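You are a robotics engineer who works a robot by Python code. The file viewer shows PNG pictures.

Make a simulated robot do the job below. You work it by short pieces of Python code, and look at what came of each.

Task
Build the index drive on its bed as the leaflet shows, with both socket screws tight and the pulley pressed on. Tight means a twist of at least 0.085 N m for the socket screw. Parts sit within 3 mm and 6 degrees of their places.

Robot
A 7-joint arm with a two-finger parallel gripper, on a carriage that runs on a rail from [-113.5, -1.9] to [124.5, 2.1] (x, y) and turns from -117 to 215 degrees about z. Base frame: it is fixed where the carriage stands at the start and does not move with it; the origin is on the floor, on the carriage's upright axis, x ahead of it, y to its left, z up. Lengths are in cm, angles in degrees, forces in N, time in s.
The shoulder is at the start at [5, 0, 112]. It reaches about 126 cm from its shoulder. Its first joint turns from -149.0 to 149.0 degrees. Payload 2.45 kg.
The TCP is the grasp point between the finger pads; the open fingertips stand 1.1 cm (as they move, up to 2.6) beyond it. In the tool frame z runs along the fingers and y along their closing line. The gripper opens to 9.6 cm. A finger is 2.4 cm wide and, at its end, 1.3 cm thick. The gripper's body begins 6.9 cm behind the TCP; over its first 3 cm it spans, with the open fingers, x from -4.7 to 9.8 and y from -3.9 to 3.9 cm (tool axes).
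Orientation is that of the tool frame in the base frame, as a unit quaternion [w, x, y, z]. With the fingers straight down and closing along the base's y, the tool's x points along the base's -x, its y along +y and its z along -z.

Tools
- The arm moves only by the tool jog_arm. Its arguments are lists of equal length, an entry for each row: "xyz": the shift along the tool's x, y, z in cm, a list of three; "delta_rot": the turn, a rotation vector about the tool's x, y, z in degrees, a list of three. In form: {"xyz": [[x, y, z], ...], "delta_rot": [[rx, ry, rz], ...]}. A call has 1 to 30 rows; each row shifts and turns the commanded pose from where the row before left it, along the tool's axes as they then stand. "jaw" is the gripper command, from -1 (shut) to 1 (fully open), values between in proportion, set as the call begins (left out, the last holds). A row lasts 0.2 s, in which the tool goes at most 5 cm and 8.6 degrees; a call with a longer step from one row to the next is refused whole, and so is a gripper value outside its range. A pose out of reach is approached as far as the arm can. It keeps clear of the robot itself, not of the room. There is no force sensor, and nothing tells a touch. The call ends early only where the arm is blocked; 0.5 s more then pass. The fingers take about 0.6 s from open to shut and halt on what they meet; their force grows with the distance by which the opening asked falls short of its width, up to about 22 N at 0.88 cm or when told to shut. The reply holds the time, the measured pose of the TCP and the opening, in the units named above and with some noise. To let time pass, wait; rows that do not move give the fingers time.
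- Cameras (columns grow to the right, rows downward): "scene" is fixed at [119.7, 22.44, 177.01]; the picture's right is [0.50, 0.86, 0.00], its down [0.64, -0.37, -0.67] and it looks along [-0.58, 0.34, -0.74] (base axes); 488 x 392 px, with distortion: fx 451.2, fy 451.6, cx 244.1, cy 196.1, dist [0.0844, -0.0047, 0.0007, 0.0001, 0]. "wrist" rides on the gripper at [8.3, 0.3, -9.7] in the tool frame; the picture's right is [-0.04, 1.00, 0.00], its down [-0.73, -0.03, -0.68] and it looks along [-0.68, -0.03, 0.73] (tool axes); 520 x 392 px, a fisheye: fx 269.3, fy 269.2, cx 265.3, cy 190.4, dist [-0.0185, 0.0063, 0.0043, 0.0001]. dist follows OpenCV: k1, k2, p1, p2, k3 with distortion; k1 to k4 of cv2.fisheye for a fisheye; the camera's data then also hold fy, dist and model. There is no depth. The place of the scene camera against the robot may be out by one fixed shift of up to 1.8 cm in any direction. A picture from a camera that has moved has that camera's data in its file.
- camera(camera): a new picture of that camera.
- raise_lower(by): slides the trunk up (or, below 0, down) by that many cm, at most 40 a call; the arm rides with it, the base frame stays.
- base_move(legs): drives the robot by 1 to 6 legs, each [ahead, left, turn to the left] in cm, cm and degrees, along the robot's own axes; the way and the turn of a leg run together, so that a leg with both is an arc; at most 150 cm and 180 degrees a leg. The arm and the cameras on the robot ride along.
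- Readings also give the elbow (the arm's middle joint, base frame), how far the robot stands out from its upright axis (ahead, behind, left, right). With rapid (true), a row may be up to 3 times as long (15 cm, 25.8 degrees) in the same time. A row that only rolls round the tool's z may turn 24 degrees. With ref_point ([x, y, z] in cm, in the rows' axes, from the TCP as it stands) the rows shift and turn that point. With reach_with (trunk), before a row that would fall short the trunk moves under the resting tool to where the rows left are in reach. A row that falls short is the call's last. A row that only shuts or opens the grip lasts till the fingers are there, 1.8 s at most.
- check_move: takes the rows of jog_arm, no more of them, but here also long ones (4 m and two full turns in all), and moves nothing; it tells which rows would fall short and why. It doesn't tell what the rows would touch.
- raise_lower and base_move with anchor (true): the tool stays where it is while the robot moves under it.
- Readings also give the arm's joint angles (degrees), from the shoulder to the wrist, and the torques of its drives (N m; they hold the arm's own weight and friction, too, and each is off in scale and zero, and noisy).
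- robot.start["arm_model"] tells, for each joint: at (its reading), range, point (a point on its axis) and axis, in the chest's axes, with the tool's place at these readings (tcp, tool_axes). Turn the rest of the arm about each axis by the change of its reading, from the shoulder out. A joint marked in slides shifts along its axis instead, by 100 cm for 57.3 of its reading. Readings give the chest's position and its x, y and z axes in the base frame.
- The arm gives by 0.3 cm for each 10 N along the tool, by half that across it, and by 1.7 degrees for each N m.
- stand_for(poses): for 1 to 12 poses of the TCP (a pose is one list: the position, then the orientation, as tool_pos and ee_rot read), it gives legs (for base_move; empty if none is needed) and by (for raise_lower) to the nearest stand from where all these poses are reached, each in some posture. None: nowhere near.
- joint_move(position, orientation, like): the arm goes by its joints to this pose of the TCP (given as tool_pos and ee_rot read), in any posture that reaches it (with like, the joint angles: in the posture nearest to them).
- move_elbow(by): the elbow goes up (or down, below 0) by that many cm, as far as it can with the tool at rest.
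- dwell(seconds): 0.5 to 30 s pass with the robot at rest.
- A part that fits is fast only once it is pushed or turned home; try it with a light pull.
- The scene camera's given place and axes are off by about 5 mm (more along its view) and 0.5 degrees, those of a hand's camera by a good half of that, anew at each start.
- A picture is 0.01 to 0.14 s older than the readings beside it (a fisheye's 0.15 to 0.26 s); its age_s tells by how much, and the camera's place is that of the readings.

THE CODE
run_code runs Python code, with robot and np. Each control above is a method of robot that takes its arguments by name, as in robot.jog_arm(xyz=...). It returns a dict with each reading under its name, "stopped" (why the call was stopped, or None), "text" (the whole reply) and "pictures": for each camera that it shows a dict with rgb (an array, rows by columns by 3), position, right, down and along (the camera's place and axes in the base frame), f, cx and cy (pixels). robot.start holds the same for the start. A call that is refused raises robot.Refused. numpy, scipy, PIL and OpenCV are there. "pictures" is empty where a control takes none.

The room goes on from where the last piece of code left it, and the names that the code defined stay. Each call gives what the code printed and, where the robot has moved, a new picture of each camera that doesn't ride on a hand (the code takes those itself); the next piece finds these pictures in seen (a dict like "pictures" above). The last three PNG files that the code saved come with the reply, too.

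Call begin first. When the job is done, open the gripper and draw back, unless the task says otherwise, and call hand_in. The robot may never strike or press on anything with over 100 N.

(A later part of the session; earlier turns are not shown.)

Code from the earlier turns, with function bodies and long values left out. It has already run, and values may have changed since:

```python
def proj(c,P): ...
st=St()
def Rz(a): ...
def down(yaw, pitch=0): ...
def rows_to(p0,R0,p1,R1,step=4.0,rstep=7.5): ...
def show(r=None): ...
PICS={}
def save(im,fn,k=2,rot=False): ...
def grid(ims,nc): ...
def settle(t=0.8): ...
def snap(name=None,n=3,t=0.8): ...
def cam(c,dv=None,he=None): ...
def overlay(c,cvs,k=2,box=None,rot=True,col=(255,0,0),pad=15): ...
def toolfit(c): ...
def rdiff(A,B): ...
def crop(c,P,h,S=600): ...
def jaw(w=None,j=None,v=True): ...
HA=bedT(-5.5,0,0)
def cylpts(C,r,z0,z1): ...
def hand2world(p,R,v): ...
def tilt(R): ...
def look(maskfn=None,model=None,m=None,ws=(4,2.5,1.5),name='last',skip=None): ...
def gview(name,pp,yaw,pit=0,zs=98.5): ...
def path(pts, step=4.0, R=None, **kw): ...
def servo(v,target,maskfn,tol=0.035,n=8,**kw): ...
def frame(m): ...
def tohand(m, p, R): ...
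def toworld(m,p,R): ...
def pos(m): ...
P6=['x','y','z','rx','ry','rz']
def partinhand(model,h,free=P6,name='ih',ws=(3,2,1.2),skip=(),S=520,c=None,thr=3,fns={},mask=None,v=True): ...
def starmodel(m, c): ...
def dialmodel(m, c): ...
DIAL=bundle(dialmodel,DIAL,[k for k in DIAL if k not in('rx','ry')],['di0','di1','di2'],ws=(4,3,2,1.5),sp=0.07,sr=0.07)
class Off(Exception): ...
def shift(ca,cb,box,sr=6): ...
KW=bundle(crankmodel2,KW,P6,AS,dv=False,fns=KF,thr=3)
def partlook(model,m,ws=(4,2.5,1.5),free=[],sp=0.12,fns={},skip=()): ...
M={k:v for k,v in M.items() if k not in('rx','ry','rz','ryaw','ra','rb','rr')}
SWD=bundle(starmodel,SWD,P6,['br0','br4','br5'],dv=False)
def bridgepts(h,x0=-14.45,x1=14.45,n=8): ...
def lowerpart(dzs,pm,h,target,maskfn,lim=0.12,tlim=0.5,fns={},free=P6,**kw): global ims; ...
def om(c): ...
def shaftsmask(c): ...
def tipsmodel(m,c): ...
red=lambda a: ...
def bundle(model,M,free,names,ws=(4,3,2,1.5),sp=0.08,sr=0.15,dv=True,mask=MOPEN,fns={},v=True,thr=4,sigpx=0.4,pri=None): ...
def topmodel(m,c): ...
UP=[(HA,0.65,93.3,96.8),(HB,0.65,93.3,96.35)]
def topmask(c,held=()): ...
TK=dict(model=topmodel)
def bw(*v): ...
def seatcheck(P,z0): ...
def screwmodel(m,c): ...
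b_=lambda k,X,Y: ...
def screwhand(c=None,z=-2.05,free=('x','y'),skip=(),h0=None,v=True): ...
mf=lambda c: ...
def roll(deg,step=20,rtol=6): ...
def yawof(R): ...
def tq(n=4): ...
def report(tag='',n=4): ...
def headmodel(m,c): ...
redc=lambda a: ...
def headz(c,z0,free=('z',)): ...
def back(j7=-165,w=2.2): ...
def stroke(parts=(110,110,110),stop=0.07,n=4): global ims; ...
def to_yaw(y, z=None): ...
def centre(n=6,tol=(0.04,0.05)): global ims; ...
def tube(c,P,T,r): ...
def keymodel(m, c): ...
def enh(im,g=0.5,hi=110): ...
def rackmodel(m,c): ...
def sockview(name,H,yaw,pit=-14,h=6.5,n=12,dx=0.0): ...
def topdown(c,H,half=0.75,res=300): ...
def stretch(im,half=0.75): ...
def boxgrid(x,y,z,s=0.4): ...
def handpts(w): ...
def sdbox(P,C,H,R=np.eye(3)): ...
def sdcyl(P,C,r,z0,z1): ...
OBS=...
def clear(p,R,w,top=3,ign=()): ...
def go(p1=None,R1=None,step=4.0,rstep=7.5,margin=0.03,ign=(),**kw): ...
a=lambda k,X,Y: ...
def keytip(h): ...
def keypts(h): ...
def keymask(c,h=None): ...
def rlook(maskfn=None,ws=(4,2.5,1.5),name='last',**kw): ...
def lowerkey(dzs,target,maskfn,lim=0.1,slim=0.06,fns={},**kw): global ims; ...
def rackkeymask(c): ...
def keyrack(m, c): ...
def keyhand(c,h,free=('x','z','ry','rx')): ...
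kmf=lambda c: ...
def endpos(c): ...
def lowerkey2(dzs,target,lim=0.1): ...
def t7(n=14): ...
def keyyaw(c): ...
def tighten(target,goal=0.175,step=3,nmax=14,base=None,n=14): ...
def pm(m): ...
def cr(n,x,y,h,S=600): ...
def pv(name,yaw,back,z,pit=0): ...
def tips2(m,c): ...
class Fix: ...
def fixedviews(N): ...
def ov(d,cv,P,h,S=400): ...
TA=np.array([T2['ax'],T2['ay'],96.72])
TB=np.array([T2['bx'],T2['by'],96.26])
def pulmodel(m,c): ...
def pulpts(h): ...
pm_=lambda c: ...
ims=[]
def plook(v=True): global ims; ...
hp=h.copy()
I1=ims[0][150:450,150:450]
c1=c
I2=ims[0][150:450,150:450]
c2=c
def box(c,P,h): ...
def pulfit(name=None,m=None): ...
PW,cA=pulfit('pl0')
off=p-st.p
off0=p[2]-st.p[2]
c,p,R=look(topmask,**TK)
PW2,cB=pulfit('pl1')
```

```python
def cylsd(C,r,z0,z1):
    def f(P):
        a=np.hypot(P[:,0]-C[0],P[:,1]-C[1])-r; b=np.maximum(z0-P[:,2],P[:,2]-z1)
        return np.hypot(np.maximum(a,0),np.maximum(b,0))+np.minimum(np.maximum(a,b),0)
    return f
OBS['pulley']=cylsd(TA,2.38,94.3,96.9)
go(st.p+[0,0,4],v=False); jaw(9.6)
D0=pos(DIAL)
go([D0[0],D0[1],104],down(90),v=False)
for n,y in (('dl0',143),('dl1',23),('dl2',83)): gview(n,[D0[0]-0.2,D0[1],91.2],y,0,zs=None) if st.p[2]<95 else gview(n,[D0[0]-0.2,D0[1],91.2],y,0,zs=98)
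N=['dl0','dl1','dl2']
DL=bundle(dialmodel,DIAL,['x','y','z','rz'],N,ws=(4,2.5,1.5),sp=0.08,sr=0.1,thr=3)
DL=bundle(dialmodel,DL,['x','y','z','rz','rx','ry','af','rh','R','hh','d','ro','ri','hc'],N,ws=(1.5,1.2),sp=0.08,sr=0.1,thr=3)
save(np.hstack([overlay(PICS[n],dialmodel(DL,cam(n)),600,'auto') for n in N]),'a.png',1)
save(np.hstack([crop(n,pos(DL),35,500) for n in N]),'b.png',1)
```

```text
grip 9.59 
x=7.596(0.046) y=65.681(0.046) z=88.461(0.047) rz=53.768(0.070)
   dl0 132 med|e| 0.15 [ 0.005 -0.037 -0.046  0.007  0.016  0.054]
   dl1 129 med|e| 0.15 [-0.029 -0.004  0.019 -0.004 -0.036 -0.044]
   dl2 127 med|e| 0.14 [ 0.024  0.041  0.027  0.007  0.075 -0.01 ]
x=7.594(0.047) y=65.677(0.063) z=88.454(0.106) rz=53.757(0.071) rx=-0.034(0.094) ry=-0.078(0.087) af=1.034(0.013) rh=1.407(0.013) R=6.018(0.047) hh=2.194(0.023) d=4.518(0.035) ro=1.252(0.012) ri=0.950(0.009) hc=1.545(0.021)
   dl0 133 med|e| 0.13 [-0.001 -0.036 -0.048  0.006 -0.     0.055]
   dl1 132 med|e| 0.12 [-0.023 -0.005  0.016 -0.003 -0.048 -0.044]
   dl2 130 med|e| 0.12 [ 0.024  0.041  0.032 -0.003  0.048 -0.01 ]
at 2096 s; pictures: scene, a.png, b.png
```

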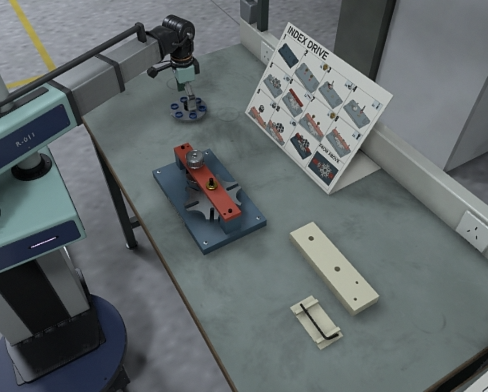

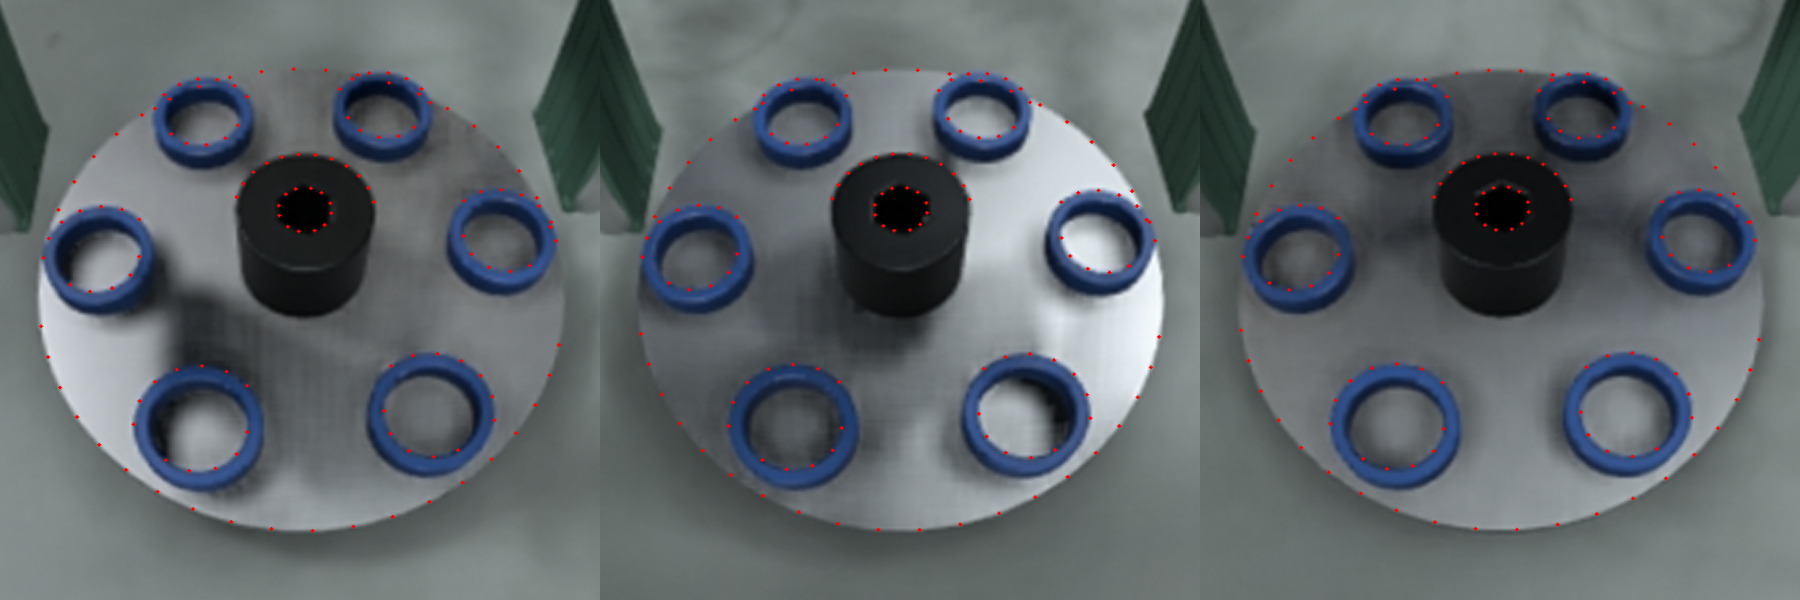

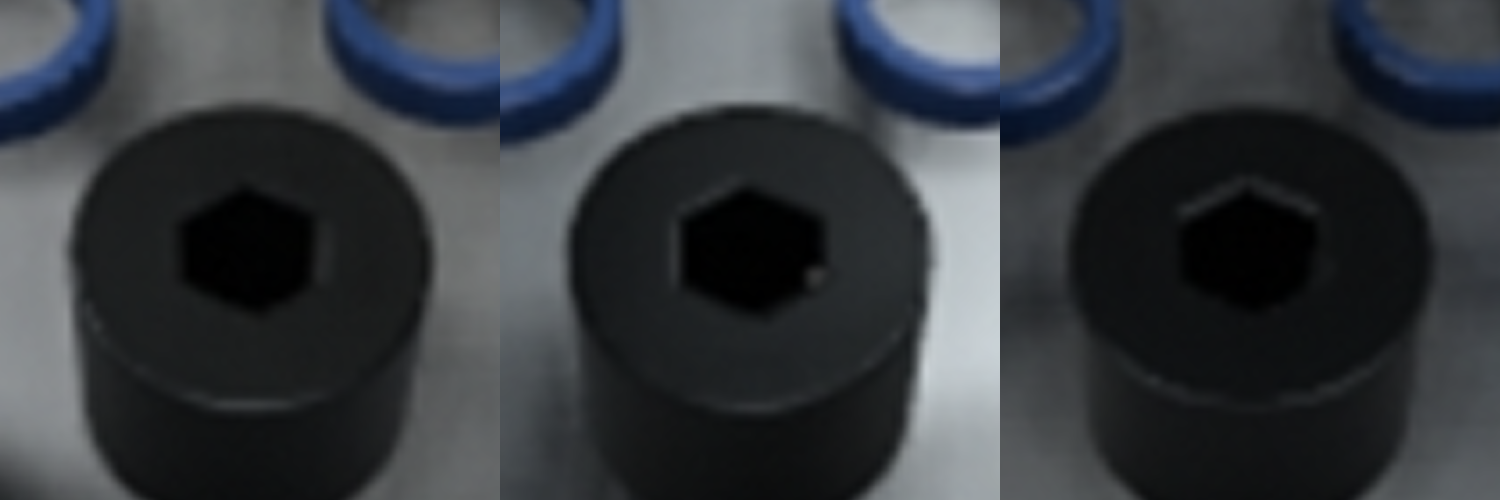

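```python
go(st.p+[0,0,1.0],v=False); jaw(4.2)
c,p,R=partlook(dialmodel,DL,ws=(3,2,1.2),sp=0.15); off=p-st.p
pg=pos(DL)+[0,0,1.1]
go(pg-off+[0,0,0.7],step=1,ign=('dial',)); c,p,R=partlook(dialmodel,DL,ws=(3,2,1.2),sp=0.15); off=p-st.p
go(pg-off,step=0.5,ign=('dial',)); c,p,R=partlook(dialmodel,DL,ws=(3,2,1.2),sp=0.15); print(p-pg); hd0=tohand(DL,p,R); print(pm(hd0))
ims=[overlay(c,dialmodel(DL,cam(c)),600,'auto',pad=15)]
assert np.linalg.norm((p-pg)[:2])<0.12
T0=tq(3); print(T0)
jaw(3.2); jaw(2.6); jaw(j=-1); print(tq(3)-T0)
hd=partinhand(dialmodel,hd0,S=600)
del OBS['dial']
go(st.p+[0,0,1.2],step=0.5); print(tq(3)-T0); hd=partinhand(dialmodel,hd,S=600)
save(grid(ims,3),'a.png',1)
```

```text
grip 4.26 

    106 med|e| 0.12 [ 0.044 -0.111  0.032 -0.017  0.012  0.016]
[ 0.229 -0.149 -0.394] [ 0.087 -0.217  0.088]

    105 med|e| 0.14 [ 0.092  0.053 -0.031  0.03  -0.011  0.006]
[ 0.262 -0.23  -0.419] [-0.086 -0.147  0.116]

    105 med|e| 0.12 [ 0.04  -0.02  -0.057  0.009  0.008 -0.007]
[ 0.287 -0.189 -0.43 ] [-0.036 -0.145  0.174]
[ 0.025  0.04  -0.011]
{'x': -0.043, 'y': 0.022, 'z': -1.089, 'rx': 0.067, 'ry': 0.006, 'rz': -29.417, 'af': 1.034, 'rh': 1.407, 'R': 6.018, 'hh': 2.194, 't': -0.017, 'd': 4.518, 'ro': 1.252, 'ri': 0.95, 'hc': 1.545}
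[-0.27  23.673 -0.49  -1.37   0.143 -0.227 -0.203]
grip 3.24 
grip 2.63 
grip 2.56 
[-0.41  -0.113  0.23  -0.437 -0.023  0.02  -0.03 ]
x=-0.039(0.006) y=0.001(0.007) z=-1.084(0.009) rx=0.126(0.129) ry=0.182(0.133) rz=-29.480(0.077)
    96 med|e| 0.11 
[-0.26   1.803  0.853  0.197  0.023  0.017  0.01 ]
x=-0.039(0.006) y=-0.001(0.006) z=-1.086(0.009) rx=0.147(0.126) ry=0.205(0.131) rz=-29.488(0.077)
    96 med|e| 0.10
at 2111 s; pictures: scene, a.png
```

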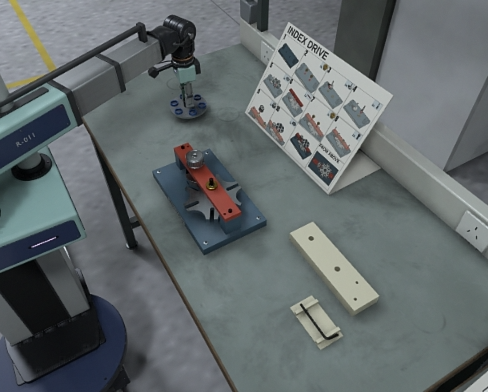

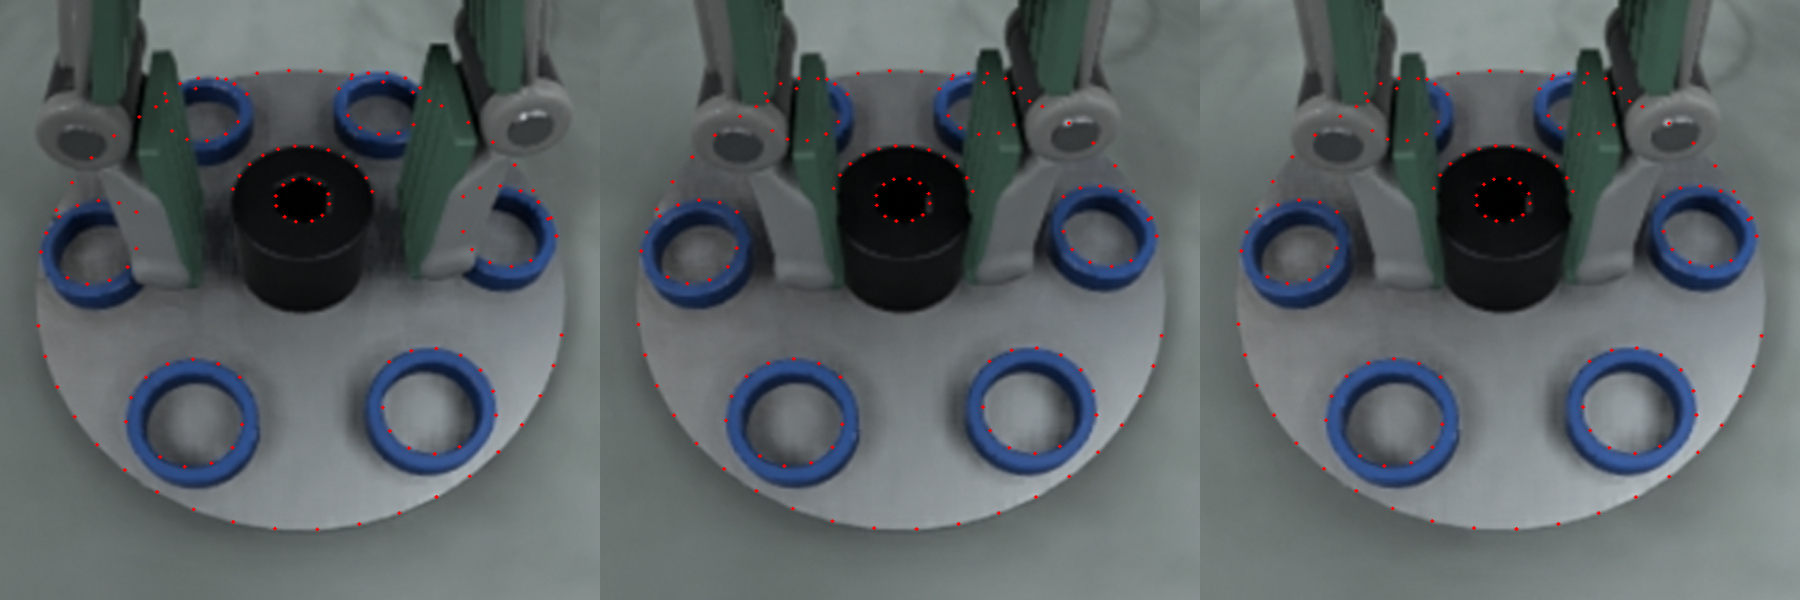

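```python
go(st.p+[0,0,5],step=2,v=False); go([st.p[0],st.p[1],106],step=3,v=False)
yd=60.3-hd['rz']; print(yd)
go([TB[0]-0.17,TB[1]+0.08,106],down(yd),step=3,v=False); go([TB[0]-0.17,TB[1]+0.08,103.0],step=1.5,v=False)
HD=3.56
def dialpts(h): return [cylpts(pos(h),6.1,h['z']-2.9,h['z']-1.5),cylpts(pos(h),1.45,h['z']-HD,h['z'])]
dm_=lambda c:topmask(c,held=dialpts(hd))
c,p,R=look(dm_,**TK); print(p-st.p,rdiff(R,st.R),st.sd)
ims=[]; hd=partinhand(dialmodel,hd,S=600,c=c)
vd=pos(hd)-frame(hd)[:,2]*HD; print(vd,hand2world(p,R,vd)-TB, pm(toworld(hd,p,R)))
cv=topmodel(M,cam(c)); cv.update({'p'+k:v for k,v in pulmodel(PW2,cam(c)).items()})
save(overlay(c,cv,2),'a.png',1)
```

```text
89.78790519432752
[ 0.159 -0.14  -0.143] [-0.147 -0.107 -0.168] [0.017 0.014 0.015 0.062 0.053 0.033]
x=-0.036(0.006) y=-0.000(0.007) z=-1.085(0.010) rx=0.143(0.126) ry=0.164(0.133) rz=-29.460(0.078)
    96 med|e| 0.13 
[-0.046  0.008 -4.645] [-0.011 -0.118  1.952] {'x': 48.08, 'y': 53.765, 'z': 101.772, 'rx': -0.31, 'ry': 0.037, 'rz': 60.159, 'af': 1.034, 'rh': 1.407, 'R': 6.018, 'hh': 2.194, 't': -0.017, 'd': 4.518, 'ro': 1.252, 'ri': 0.95, 'hc': 1.545}
at 2119 s; pictures: scene, a.png
```

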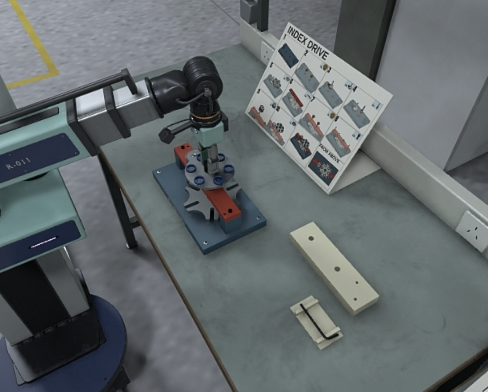

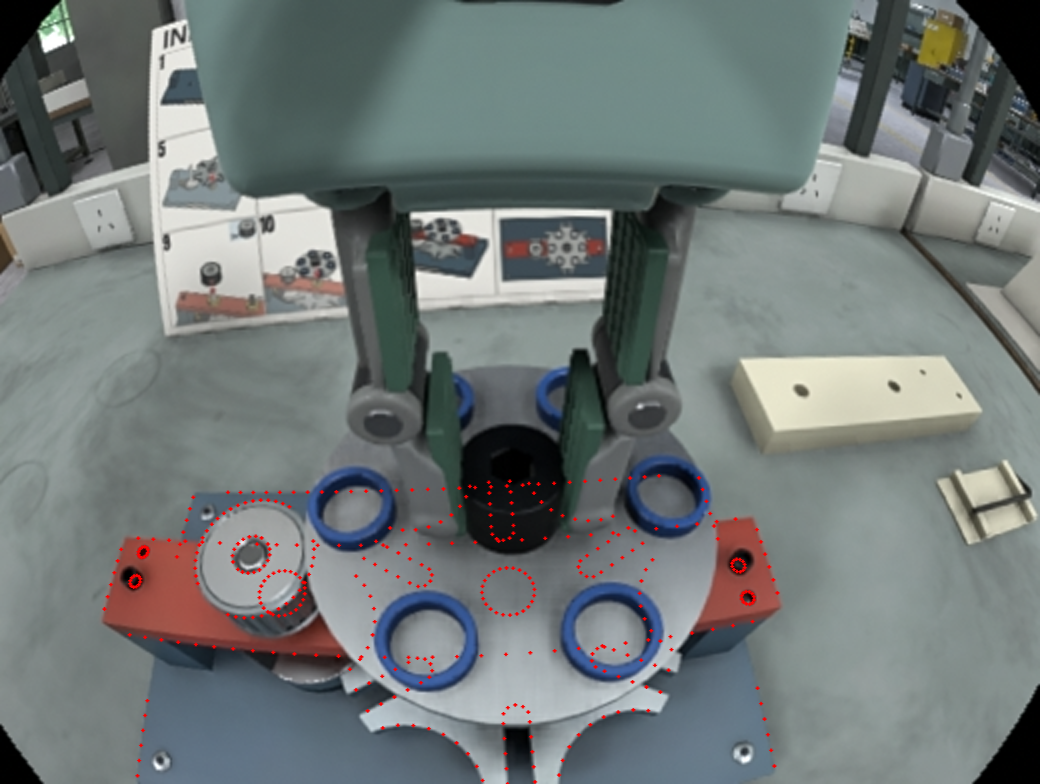

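```python
vd=np.array([-0.04,0.003,-4.645])
go(st.p+[0,0.1,-1.3],step=0.7,v=False)
c,p,R=servo(vd,TB+[0,0,0.45],dm_,tol=0.035,**TK); print(st.sd)
def dlook(v=True):
    c,p,R=look(dm_,**TK); global ims
    ims=[]; h=partinhand(dialmodel,hd,S=600,c=c,v=False); w=toworld(h,p,R); T=tq(2)
    if v: print('cmd z %.2f'%st.p[2],'tool-cmd',p-st.p,'inhand',pos(h).round(3),np.round([h['rx'],h['ry'],h['rz']],2),'bottom-TB',pos(w)-frame(w)[:,2]*HD-TB,'rz %.1f'%w['rz'],'T2 %.2f'%T[1])
    return c,p,R,h,T
c,p,R,h,T=dlook(); off0=p[2]-st.p[2]
for i in range(7):
    go(st.p-[0,0,0.17],step=0.2,v=False); c,p,R,h,T=dlook()
    if p[2]-st.p[2]-off0>0.13 or h['z']-hd['z']>0.05 or np.hypot(h['rx']-hd['rx'],h['ry']-hd['ry'])>0.8: print('contact'); break
save(overlay(c,{},2),'a.png',1)
```

```text
servo err [-0.028  0.044  0.2  ] tilt [-0.1  -0.04]
  servo err [ 0.043  0.022 -0.085] tilt [-0.08 -0.02]
  servo err [-0.009 -0.04   0.037] tilt [-0.11 -0.06]
  servo err [ 0.028 -0.008 -0.014] tilt [-0.1  -0.05]
[0.015 0.013 0.013 0.062 0.05  0.032]
cmd z 101.53 tool-cmd [ 0.187 -0.099 -0.193] inhand [-0.036 -0.    -1.082] [  0.12   0.19 -29.49] bottom-TB [ 0.023 -0.016  0.435] rz 60.1 T2 19.81
cmd z 101.36 tool-cmd [ 0.2   -0.086 -0.207] inhand [-0.035 -0.    -1.085] [  0.14   0.22 -29.51] bottom-TB [ 0.032 -0.004  0.249] rz 60.1 T2 19.92
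cmd z 101.19 tool-cmd [ 0.202 -0.073 -0.219] inhand [-0.036 -0.001 -1.081] [  0.17   0.19 -29.47] bottom-TB [0.034 0.009 0.07 ] rz 60.2 T2 19.91
cmd z 101.02 tool-cmd [ 0.186 -0.067 -0.248] inhand [-0.037 -0.001 -1.083] [  0.13   0.18 -29.5 ] bottom-TB [ 0.018  0.018 -0.13 ] rz 60.1 T2 19.84
cmd z 100.85 tool-cmd [ 0.173 -0.055 -0.156] inhand [-0.037 -0.002 -1.083] [  0.16   0.18 -29.49] bottom-TB [ 0.008  0.028 -0.209] rz 60.2 T2 19.93
cmd z 100.68 tool-cmd [ 0.18  -0.044 -0.173] inhand [-0.037 -0.001 -1.083] [  0.15   0.18 -29.5 ] bottom-TB [ 0.013  0.04  -0.395] rz 60.1 T2 19.86
cmd z 100.51 tool-cmd [ 0.135 -0.079 -0.171] inhand [-0.036  0.001 -1.084] [  0.11   0.22 -29.54] bottom-TB [-0.025  0.001 -0.564] rz 60.1 T2 20.25
cmd z 100.34 tool-cmd [ 0.162 -0.062 -0.189] inhand [-0.038 -0.001 -1.082] [  0.16   0.16 -29.51] bottom-TB [-0.005  0.018 -0.75 ] rz 60.1 T2 19.80
at 2137 s; pictures: scene, a.png
```

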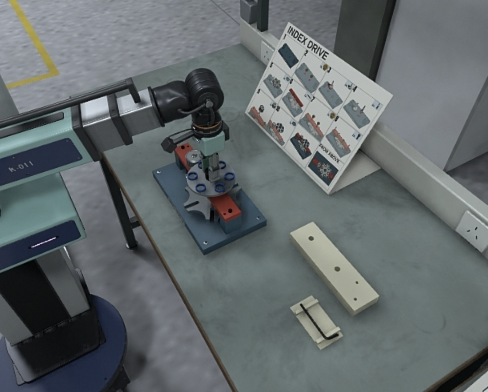

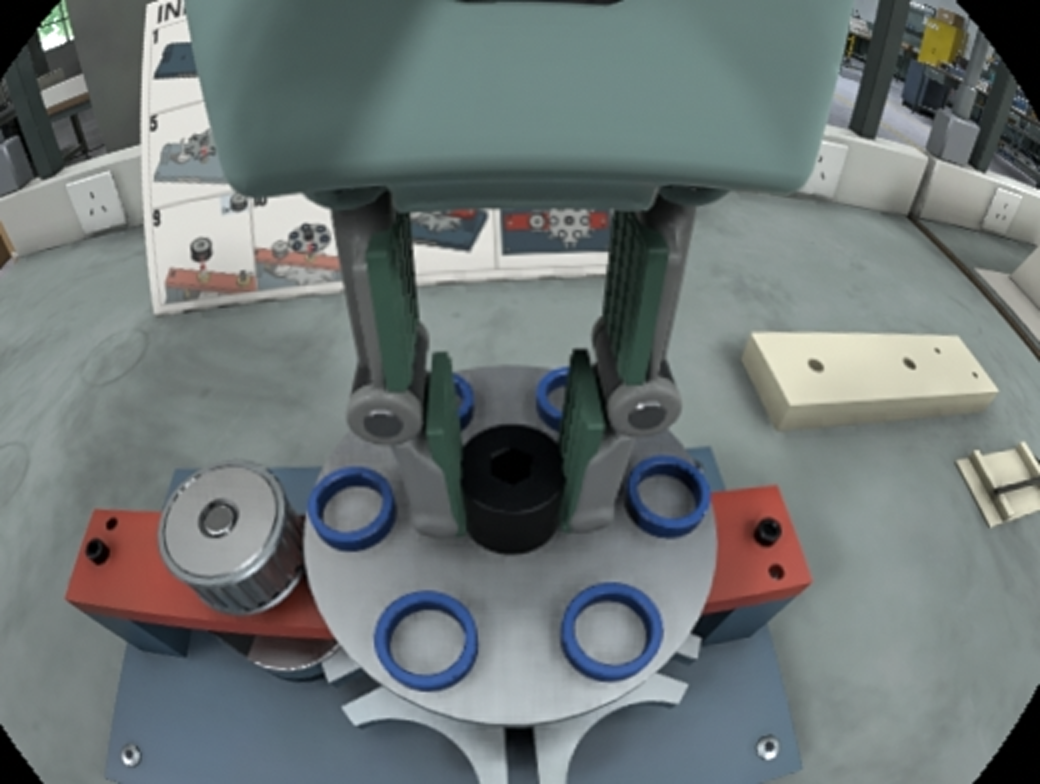

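```python
for i in range(10):
    go(st.p-[0,0,0.2 if i<4 else 0.15],step=0.2,v=False); c,p,R,h,T=dlook()
    if p[2]-st.p[2]-off0>0.22 or h['z']-hd['z']>0.05 or np.hypot(h['rx']-hd['rx'],h['ry']-hd['ry'])>0.8: print('contact'); break
save(overlay(c,{},2),'a.png',1)
```

```text
cmd z 100.14 tool-cmd [ 0.163 -0.04  -0.172] inhand [-0.037 -0.002 -1.083] [  0.17   0.19 -29.5 ] bottom-TB [-0.004  0.034 -0.934] rz 60.2 T2 20.44
cmd z 99.94 tool-cmd [ 0.159 -0.05  -0.153] inhand [-0.038  0.001 -1.083] [  0.13   0.17 -29.52] bottom-TB [-0.005  0.035 -1.116] rz 60.1 T2 19.71
cmd z 99.74 tool-cmd [ 0.173 -0.029 -0.142] inhand [-0.036  0.001 -1.084] [  0.13   0.22 -29.54] bottom-TB [ 0.007  0.05  -1.305] rz 60.1 T2 19.77
cmd z 99.54 tool-cmd [ 0.145 -0.076 -0.166] inhand [-0.039 -0.001 -1.08 ] [  0.16   0.2  -29.55] bottom-TB [-0.021  0.007 -1.526] rz 60.1 T2 19.94
cmd z 99.39 tool-cmd [ 0.148 -0.057 -0.2  ] inhand [-0.038  0.002 -1.083] [  0.1    0.21 -29.56] bottom-TB [-0.015  0.02  -1.712] rz 60.1 T2 19.67
cmd z 99.24 tool-cmd [ 0.173 -0.055 -0.203] inhand [-0.037 -0.001 -1.084] [  0.17   0.24 -29.55] bottom-TB [ 0.     0.031 -1.867] rz 60.1 T2 20.16
cmd z 99.09 tool-cmd [ 0.155 -0.056 -0.1  ] inhand [-0.037  0.    -1.083] [  0.14   0.22 -29.55] bottom-TB [-0.008  0.031 -1.913] rz 60.1 T2 18.70
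cmd z 98.94 tool-cmd [ 0.153 -0.062  0.049] inhand [-0.037  0.001 -1.083] [  0.13   0.23 -29.55] bottom-TB [-0.009  0.03  -1.914] rz 60.1 T2 17.12
contact
at 2150 s; pictures: scene, a.png
```

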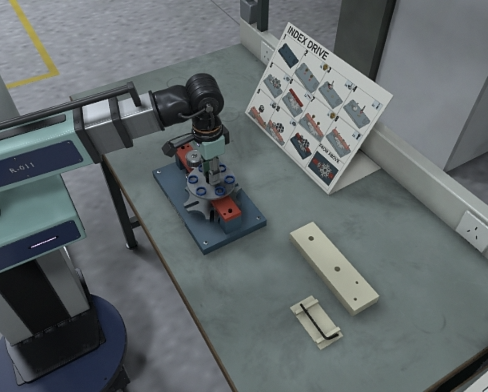

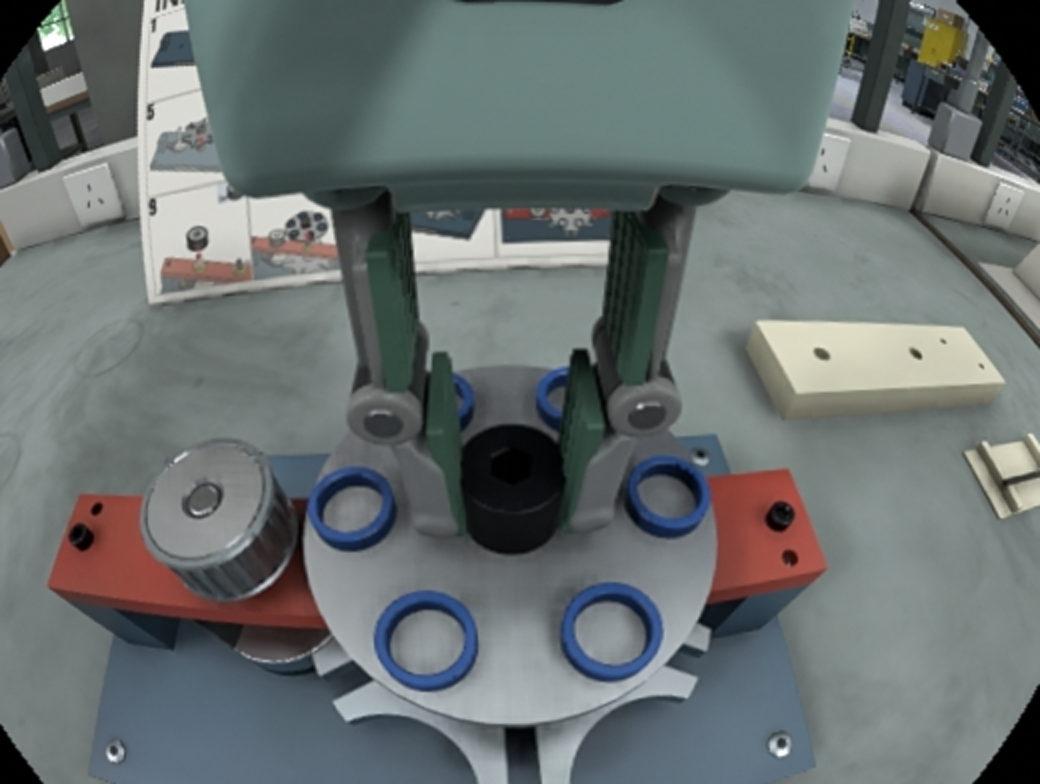

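```python
go(st.p-[0,0,0.17],step=0.2,v=False); c,p,R,h,T=dlook()
go(st.p+[0,0,0.38],step=0.2,v=False); c,p,R,h,T=dlook()
go(None,Rz(0.8)@st.R,v=False); go(st.p-[0,0,0.08],step=0.2,v=False); c,p,R,h,T=dlook()
DW=toworld(h,p,R)
jaw(3.1); jaw(4.2)
go(st.p+[0,0,3],step=0.8,v=False); jaw(9.6)
OBS['dial']=cylsd(TB,6.05,94.3,96.45); OBS['hub']=cylsd(TB,1.45,94.3,98.0)
UP.append((np.r_[TB[:2],0],6.1,95.0,96.45)); UP.append((np.r_[TB[:2],0],1.5,94.3,98.0))
c,p,R=look(topmask,**TK,name='fin0'); d=fixedviews([c]); DW=bundle(dialmodel,DW,P6,d,ws=(3,2,1.2),dv=False,thr=3)
save(overlay(c,{},2),'a.png',1)
```

```text
cmd z 98.77 tool-cmd [ 0.151 -0.063  0.218] inhand [-0.038 -0.001 -1.082] [  0.18   0.18 -29.53] bottom-TB [-0.01   0.031 -1.913] rz 60.1 T2 14.38
cmd z 99.15 tool-cmd [ 0.156 -0.058 -0.161] inhand [-0.037 -0.001 -1.082] [  0.15   0.22 -29.56] bottom-TB [-0.007  0.03  -1.913] rz 60.1 T2 18.40
cmd z 99.07 tool-cmd [ 0.173 -0.06  -0.085] inhand [-0.038  0.001 -1.083] [  0.08   0.16 -29.57] bottom-TB [ 0.012  0.03  -1.918] rz 61.1 T2 18.30
grip 3.09 
grip 4.19 
grip 9.62 
x=48.082(0.006) y=53.899(0.007) z=97.881(0.013) rx=-0.065(0.120) ry=-0.190(0.124) rz=61.034(0.073)
    132 med|e| 0.14
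at 2161 s; pictures: scene, a.png
```

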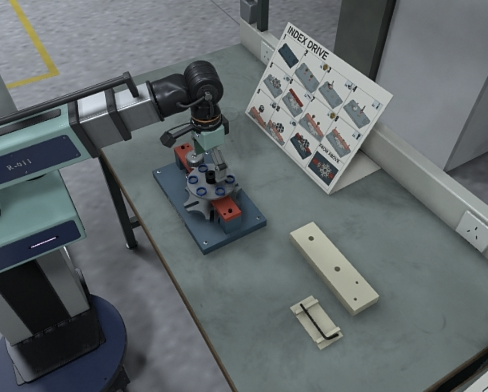

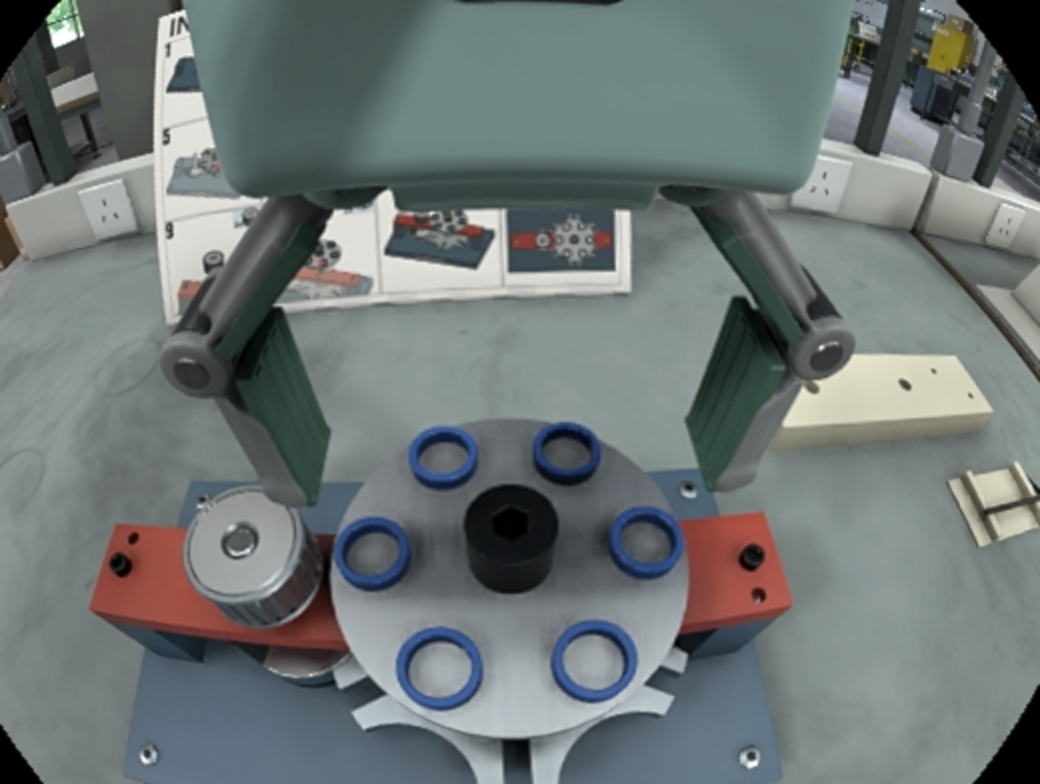

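```python
H=handpts(9.6); print(H.min(0),H.max(0))
go(st.p+[0,0,4],v=False)
for yaw,pit,tg,dist,z in [(90,25,(44,53.7),10,98),(60,30,(40,53.7),12,95),(130,30,(46,53.7),13,95),(45,35,(39,53.7),14,93.5),(140,35,(48,53.7),15,93.5),(120,35,(44,53.7),15,93.5)]:
    d=np.array([np.cos(np.radians(yaw)),np.sin(np.radians(yaw))]); pp=np.r_[np.array(tg)-d*dist,z]; R1=down(yaw,pit)
    X,D=rows_to(st.p,st.R,pp,R1,3,6); r=robot.check_move(xyz=X,delta_rot=D)
    print(yaw,pit,pp,clear(pp,R1,9.6),'every row is in reach' in r)
```

```text
[ -5.5   -6.95 -27.  ] [11.    6.95  1.08]
90 25 [44.  43.7 98. ] [('dial', 2.81), ('pulley', 6.1), ('star', 7.02)] False
60 30 [34.    43.308 95.   ] [('bridge', 3.77), ('scL', 5.61), ('bed', 6.15)] False
130 30 [54.356 43.741 95.   ] [('bridge', 3.13), ('dial', 4.61), ('scR', 4.67)] False
45 35 [29.101 43.801 93.5  ] [('bridge', 4.46), ('bed', 5.94), ('scL', 6.45)] False
140 35 [59.491 44.058 93.5  ] [('bridge', 3.75), ('bed', 5.32), ('scR', 5.79)] True
120 35 [51.5  40.71 93.5 ] [('star', 4.83), ('bed', 4.85), ('dial', 5.59)] False
at 2161 s; pictures: scene
```

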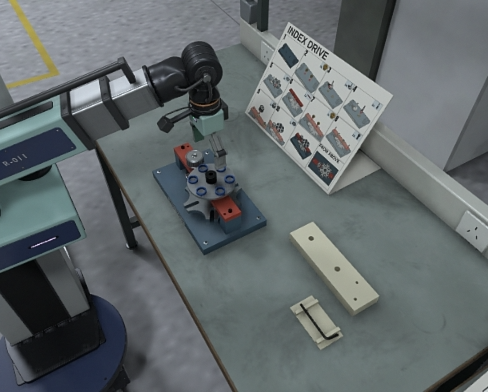

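```python
def safeview(name,pp,yaw,pit):
    R1=down(yaw,pit); print(name,clear(pp,R1,9.6))
    go([st.p[0],st.p[1],106],v=False,margin=1.5); go([pp[0],pp[1],106],R1,v=False,margin=1.5); go(pp,step=2,v=False,margin=1.5)
    c=snap(name); go([pp[0],pp[1],106],step=3,v=False,margin=1.5); return c
c=safeview('fin1',[59.5,44,93.5],140,35); save(overlay(c,{},2.4),'a.png',1)
go([44,53,106],down(90),v=False,margin=1.5)
try:
    c=safeview('fin2',[25.5,47.5,93.5],25,30); save(overlay(c,{},2.4),'b.png',1)
except Off as e: print(e)
show()
```

```text
fin1 [('bridge', 3.8), ('bed', 5.33), ('scR', 5.84)]
fin2 [('bridge', 5.28), ('bed', 5.34), ('scL', 6.2)]
t 2177.7 pos [ 25.78  47.41 105.83] err [ 0.28 -0.09 -0.17] rerr [ 0.01 -0.18  0.12] grip 9.62 J [-114.7, 105.1, 0.6, 0.6, -31.0, -102.9, 82.0]
at 2178 s; pictures: scene, a.png, b.png
```

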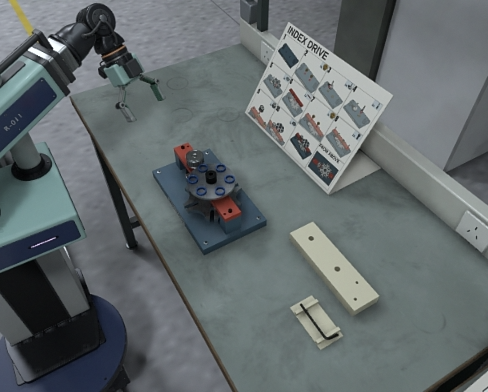

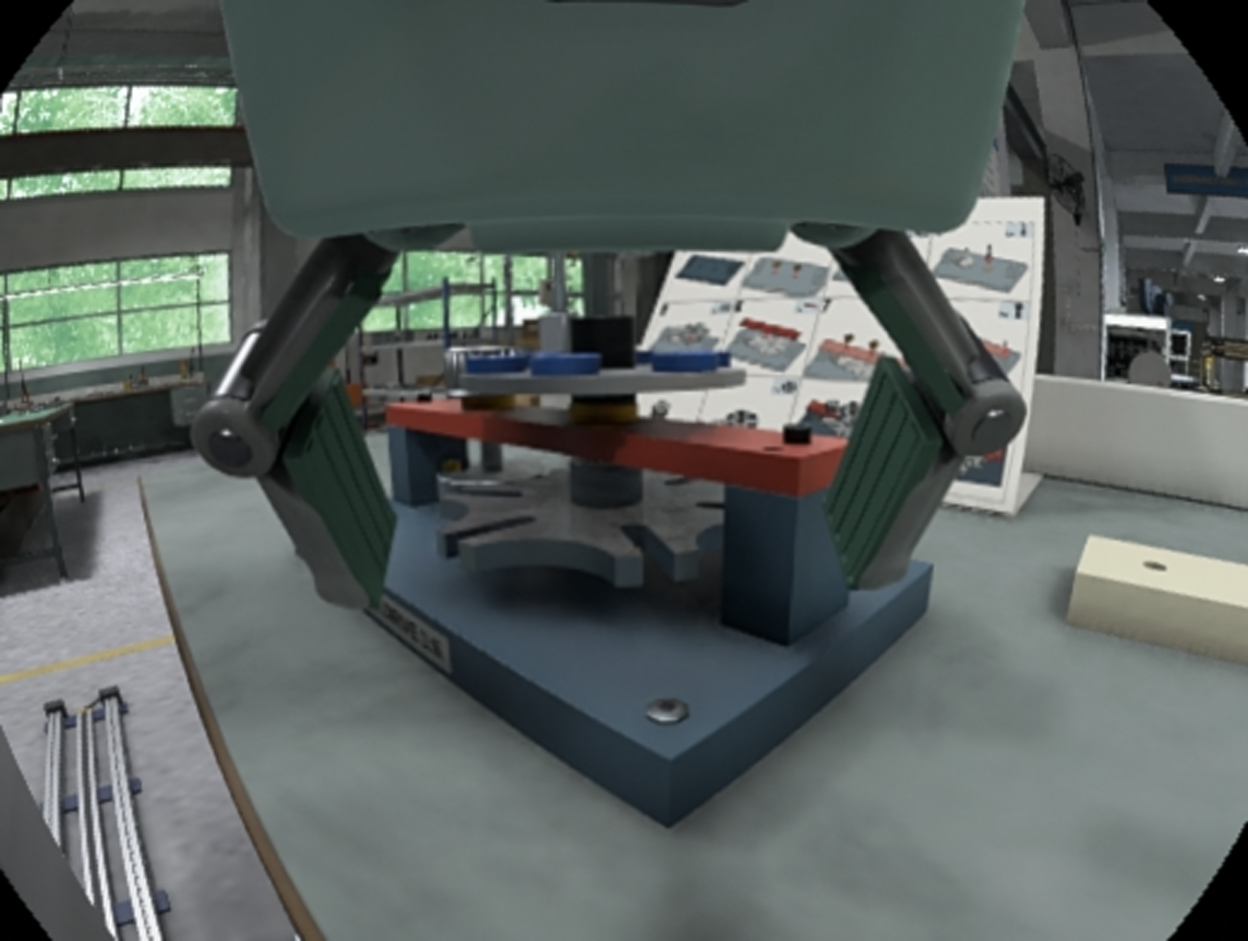

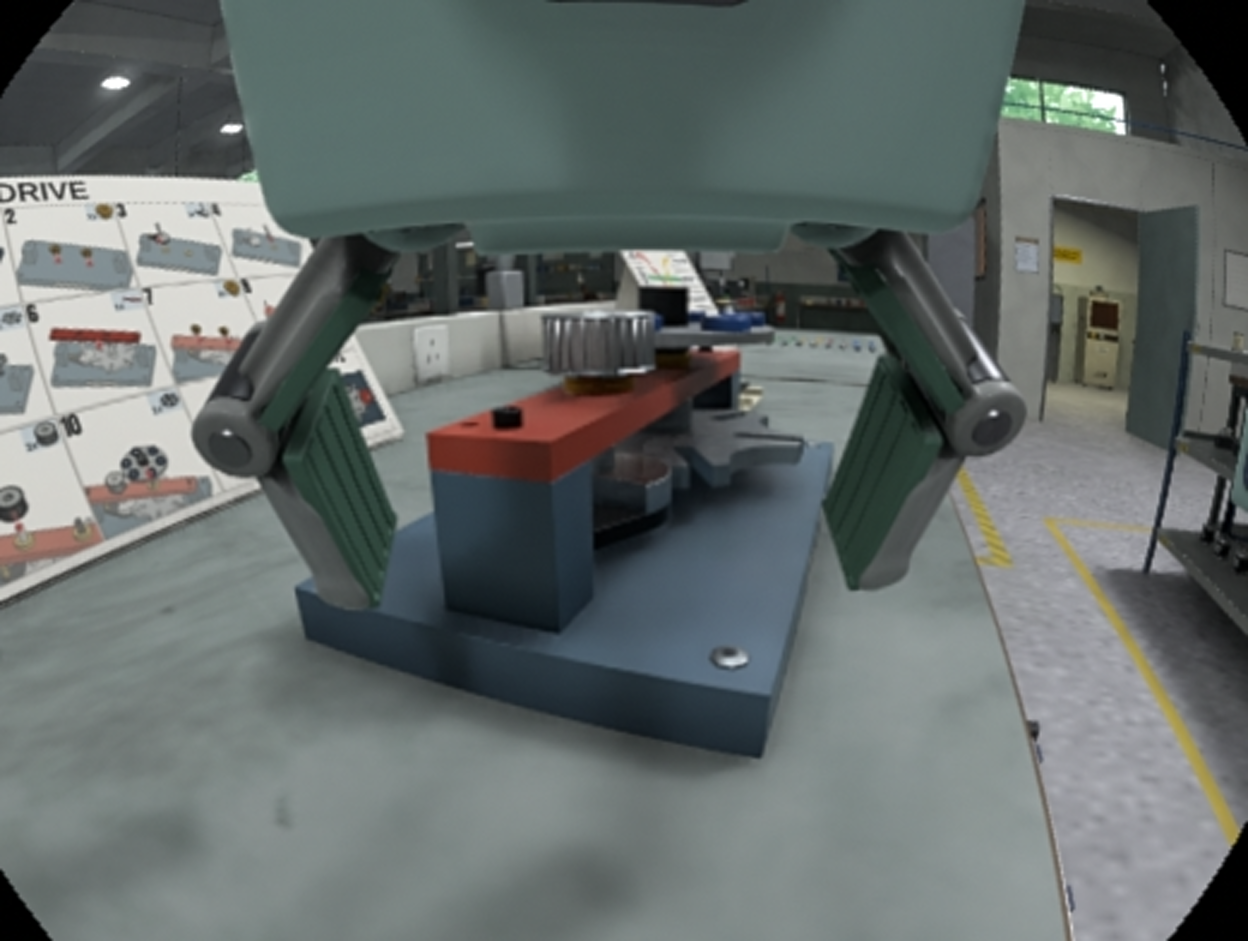

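```python
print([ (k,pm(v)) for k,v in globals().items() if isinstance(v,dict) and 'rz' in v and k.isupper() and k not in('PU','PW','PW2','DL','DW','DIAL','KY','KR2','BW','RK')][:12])
for n in('fin1','fin2'):
    c=PICS[n]; c['mask']=topmask(c); bundle(topmodel,M,[],[c],ws=(4,2.5,1.5),sp=0.3,sr=0.07,v=False); p,R=toolfit(c); print(p-c['cmd'][0])
save(np.hstack([crop('fin1',[35,53.6,90],30,600),crop('fin2',[39,53.6,94.5],36,600)]),'a.png',1)
```

```text
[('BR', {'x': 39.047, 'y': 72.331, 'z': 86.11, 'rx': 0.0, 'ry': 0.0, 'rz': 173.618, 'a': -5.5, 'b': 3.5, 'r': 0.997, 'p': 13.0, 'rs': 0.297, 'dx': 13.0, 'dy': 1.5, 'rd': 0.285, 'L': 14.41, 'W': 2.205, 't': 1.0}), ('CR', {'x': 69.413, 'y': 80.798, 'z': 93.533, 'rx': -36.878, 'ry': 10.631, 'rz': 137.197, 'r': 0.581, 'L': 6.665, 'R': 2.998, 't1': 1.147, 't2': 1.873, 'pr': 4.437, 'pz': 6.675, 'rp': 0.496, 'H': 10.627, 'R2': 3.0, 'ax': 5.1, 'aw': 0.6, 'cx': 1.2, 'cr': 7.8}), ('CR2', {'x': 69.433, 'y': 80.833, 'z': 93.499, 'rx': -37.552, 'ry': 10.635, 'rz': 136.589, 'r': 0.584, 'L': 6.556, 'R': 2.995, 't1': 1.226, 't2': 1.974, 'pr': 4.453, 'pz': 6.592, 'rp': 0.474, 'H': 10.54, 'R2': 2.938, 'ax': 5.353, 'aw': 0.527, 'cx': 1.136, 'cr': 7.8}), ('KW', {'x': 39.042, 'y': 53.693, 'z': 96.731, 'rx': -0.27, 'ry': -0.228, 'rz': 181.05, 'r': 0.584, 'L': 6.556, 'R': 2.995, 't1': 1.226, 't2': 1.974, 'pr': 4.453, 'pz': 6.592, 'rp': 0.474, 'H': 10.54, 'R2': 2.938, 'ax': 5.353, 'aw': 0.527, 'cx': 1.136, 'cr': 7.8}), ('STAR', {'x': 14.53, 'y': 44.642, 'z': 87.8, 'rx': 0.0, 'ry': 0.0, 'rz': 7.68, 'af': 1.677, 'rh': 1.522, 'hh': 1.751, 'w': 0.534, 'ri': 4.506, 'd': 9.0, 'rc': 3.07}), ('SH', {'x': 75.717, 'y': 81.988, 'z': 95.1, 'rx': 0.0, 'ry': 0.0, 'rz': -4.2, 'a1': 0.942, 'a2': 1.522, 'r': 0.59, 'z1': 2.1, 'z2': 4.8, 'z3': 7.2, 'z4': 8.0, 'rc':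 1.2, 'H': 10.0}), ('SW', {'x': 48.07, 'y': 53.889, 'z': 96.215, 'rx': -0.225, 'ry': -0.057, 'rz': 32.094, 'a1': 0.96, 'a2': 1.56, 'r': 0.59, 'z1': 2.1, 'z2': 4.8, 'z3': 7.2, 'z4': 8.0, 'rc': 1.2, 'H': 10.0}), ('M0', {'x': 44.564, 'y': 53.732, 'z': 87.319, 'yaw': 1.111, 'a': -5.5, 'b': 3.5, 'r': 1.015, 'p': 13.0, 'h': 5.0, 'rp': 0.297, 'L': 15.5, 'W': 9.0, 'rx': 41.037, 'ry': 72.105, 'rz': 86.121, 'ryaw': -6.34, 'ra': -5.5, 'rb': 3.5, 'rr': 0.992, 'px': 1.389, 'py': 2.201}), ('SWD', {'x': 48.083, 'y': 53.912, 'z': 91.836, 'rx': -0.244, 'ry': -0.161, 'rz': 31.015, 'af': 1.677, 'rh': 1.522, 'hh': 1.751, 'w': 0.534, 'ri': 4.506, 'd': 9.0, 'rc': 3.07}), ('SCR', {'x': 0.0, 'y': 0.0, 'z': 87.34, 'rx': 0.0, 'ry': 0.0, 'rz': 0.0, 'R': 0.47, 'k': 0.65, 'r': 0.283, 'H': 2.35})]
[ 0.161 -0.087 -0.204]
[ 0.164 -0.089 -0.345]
at 2178 s; pictures: a.png
```

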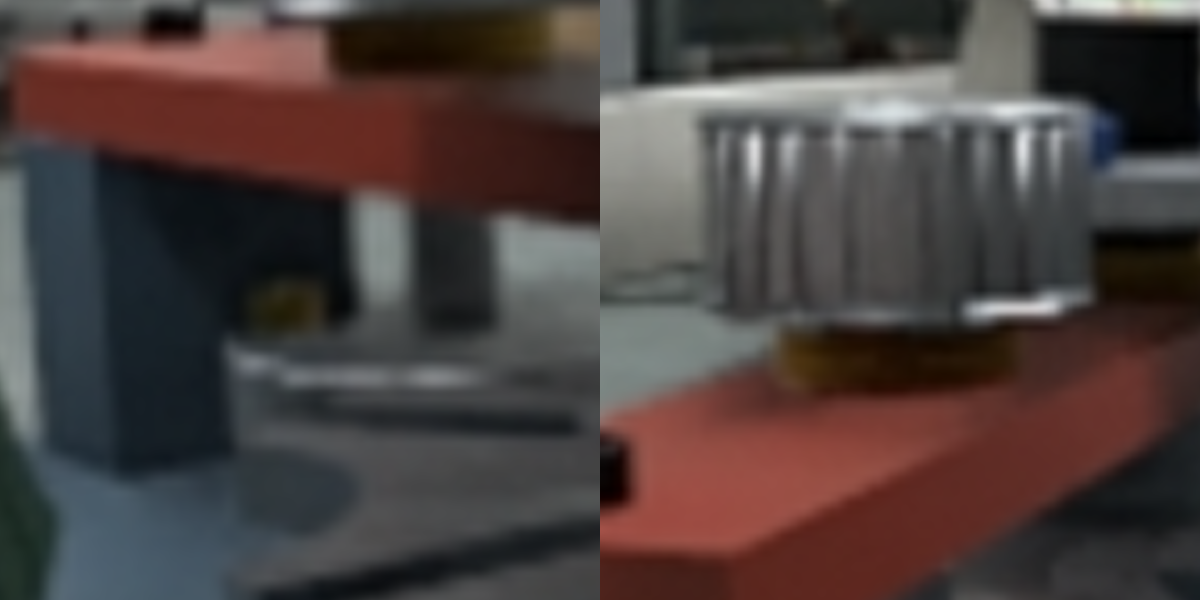

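```python
c=cam('fin1'); u0=proj(c,np.array([35,53.6,90.])); u=u0+np.array([-(286-300),-(288-300)])*0.1
for a in (171,176,181.1,186,191):
    P=np.r_[HA[:2]+4.5*np.array([np.cos(np.radians(a)),np.sin(np.radians(a))]),KW['z']-KW['pz']]; print(a,proj(c,P)-u)
d=fixedviews(['fin0']); cc=PICS['fin0']; d[0]['mask']=cc['mask']['*']
S=bundle(lambda m,c:{k:v for k,v in starmodel(m,c).items() if k not in('hex','hub')},SWD,['x','y','rz'],d,ws=(3,2,1.2),dv=False)
go([30,52,112],down(90),v=False,margin=1.5); go([44,50,114],v=False,margin=1.5); c=snap('fin3'); save(overlay(c,{},2),'a.png',1)
go([20,48,116],v=False,margin=1.5); jaw(j=1); settle(2); show()
save(robot.camera(camera='scene')['pictures']['scene'],'b.png',2)
save(robot.start['pictures']['scene'],'c.png',2)
```

```text
171 [-4.46   0.777]
176 [-1.987  0.438]
181.1 [0.453 0.057]
186 [ 2.707 -0.34 ]
191 [ 4.9   -0.777]
x=48.070(0.018) y=53.900(0.010) rz=31.087(0.128)
    23 med|e| 0.07 
would fall short: row 3, 6 (row 3: joint 6 at its end (1 is at the shoulder); short by 2.7 cm and 1.0 degrees; the last pose is in reach with the trunk moved by 5.0 cm; with reach_with the robot looks for a place from which the rows are in reach)
Traceback (most recent call last):
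  File "code162", line 7, in <module>
    go([20,48,116],v=False,margin=1.5); jaw(j=1); settle(2); show()
    ~~^^^^^^^^^^^^^^^^^^^^^^^^^^^^^^^^
  File "code108", line 31, in go
    return _go2(p1,R1,step,rstep,**kw)
  File "code77", line 9, in go
    if 'every row is in reach' not in r: print(r['text']); raise Off('not in reach; not moved')
                                                           ^^^^^^^^^^^^^^^^^^^^^^^^^^^^^^^^^^^^
Off: not in reach; not moved
at 2182 s; pictures: scene, a.png
```

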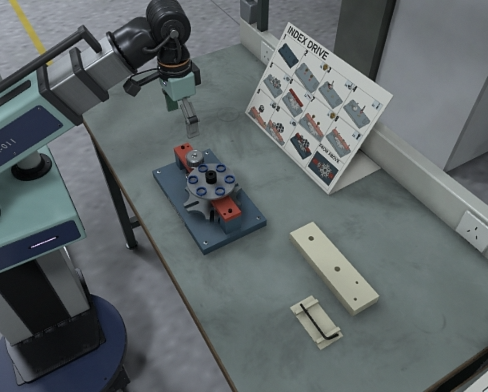

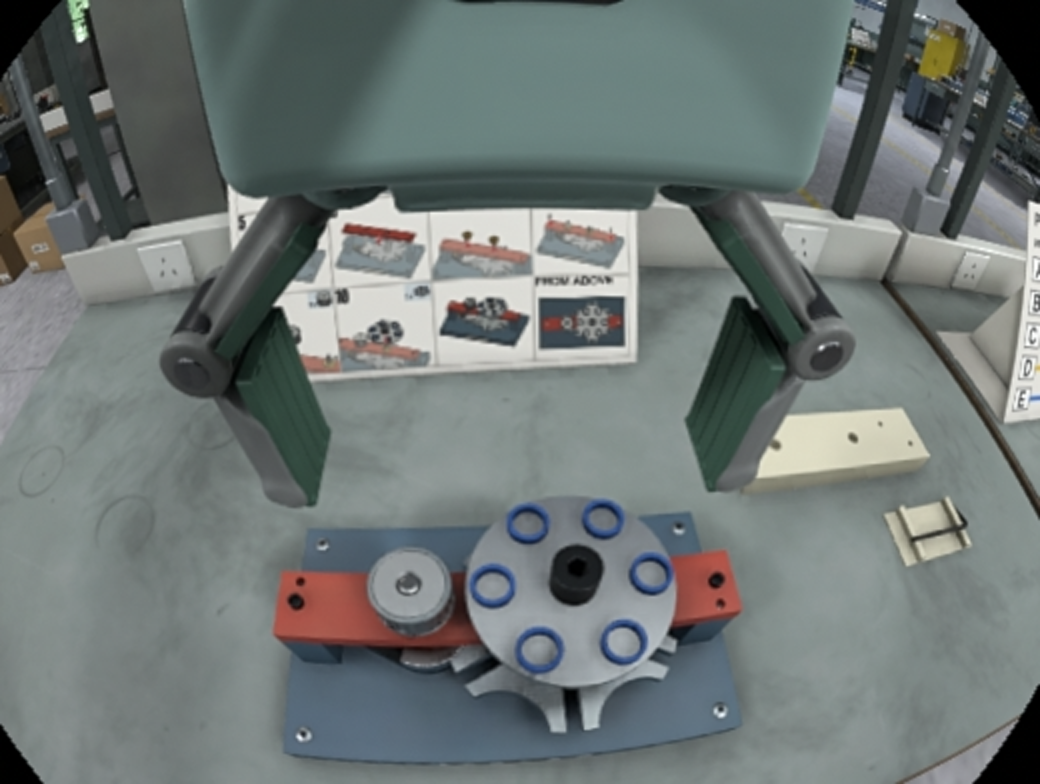

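```python
go([40,52,110],v=False,margin=1.5); go([8,52,110],v=False,margin=1.5); jaw(j=1); settle(2); show()
save(robot.camera(camera='scene')['pictures']['scene'],'b.png',2)
save(robot.start['pictures']['scene'],'c.png',2)
```

```text
grip 9.62 
t 2188.3 pos [  8.3   51.87 109.73] err [ 0.3  -0.13 -0.27] rerr [ 0.08 -0.24  0.  ] grip 9.62 J [-117.9, 108.4, 4.4, 4.4, -0.4, -108.5, 27.9]
at 2188 s; pictures: scene, b.png, c.png
```

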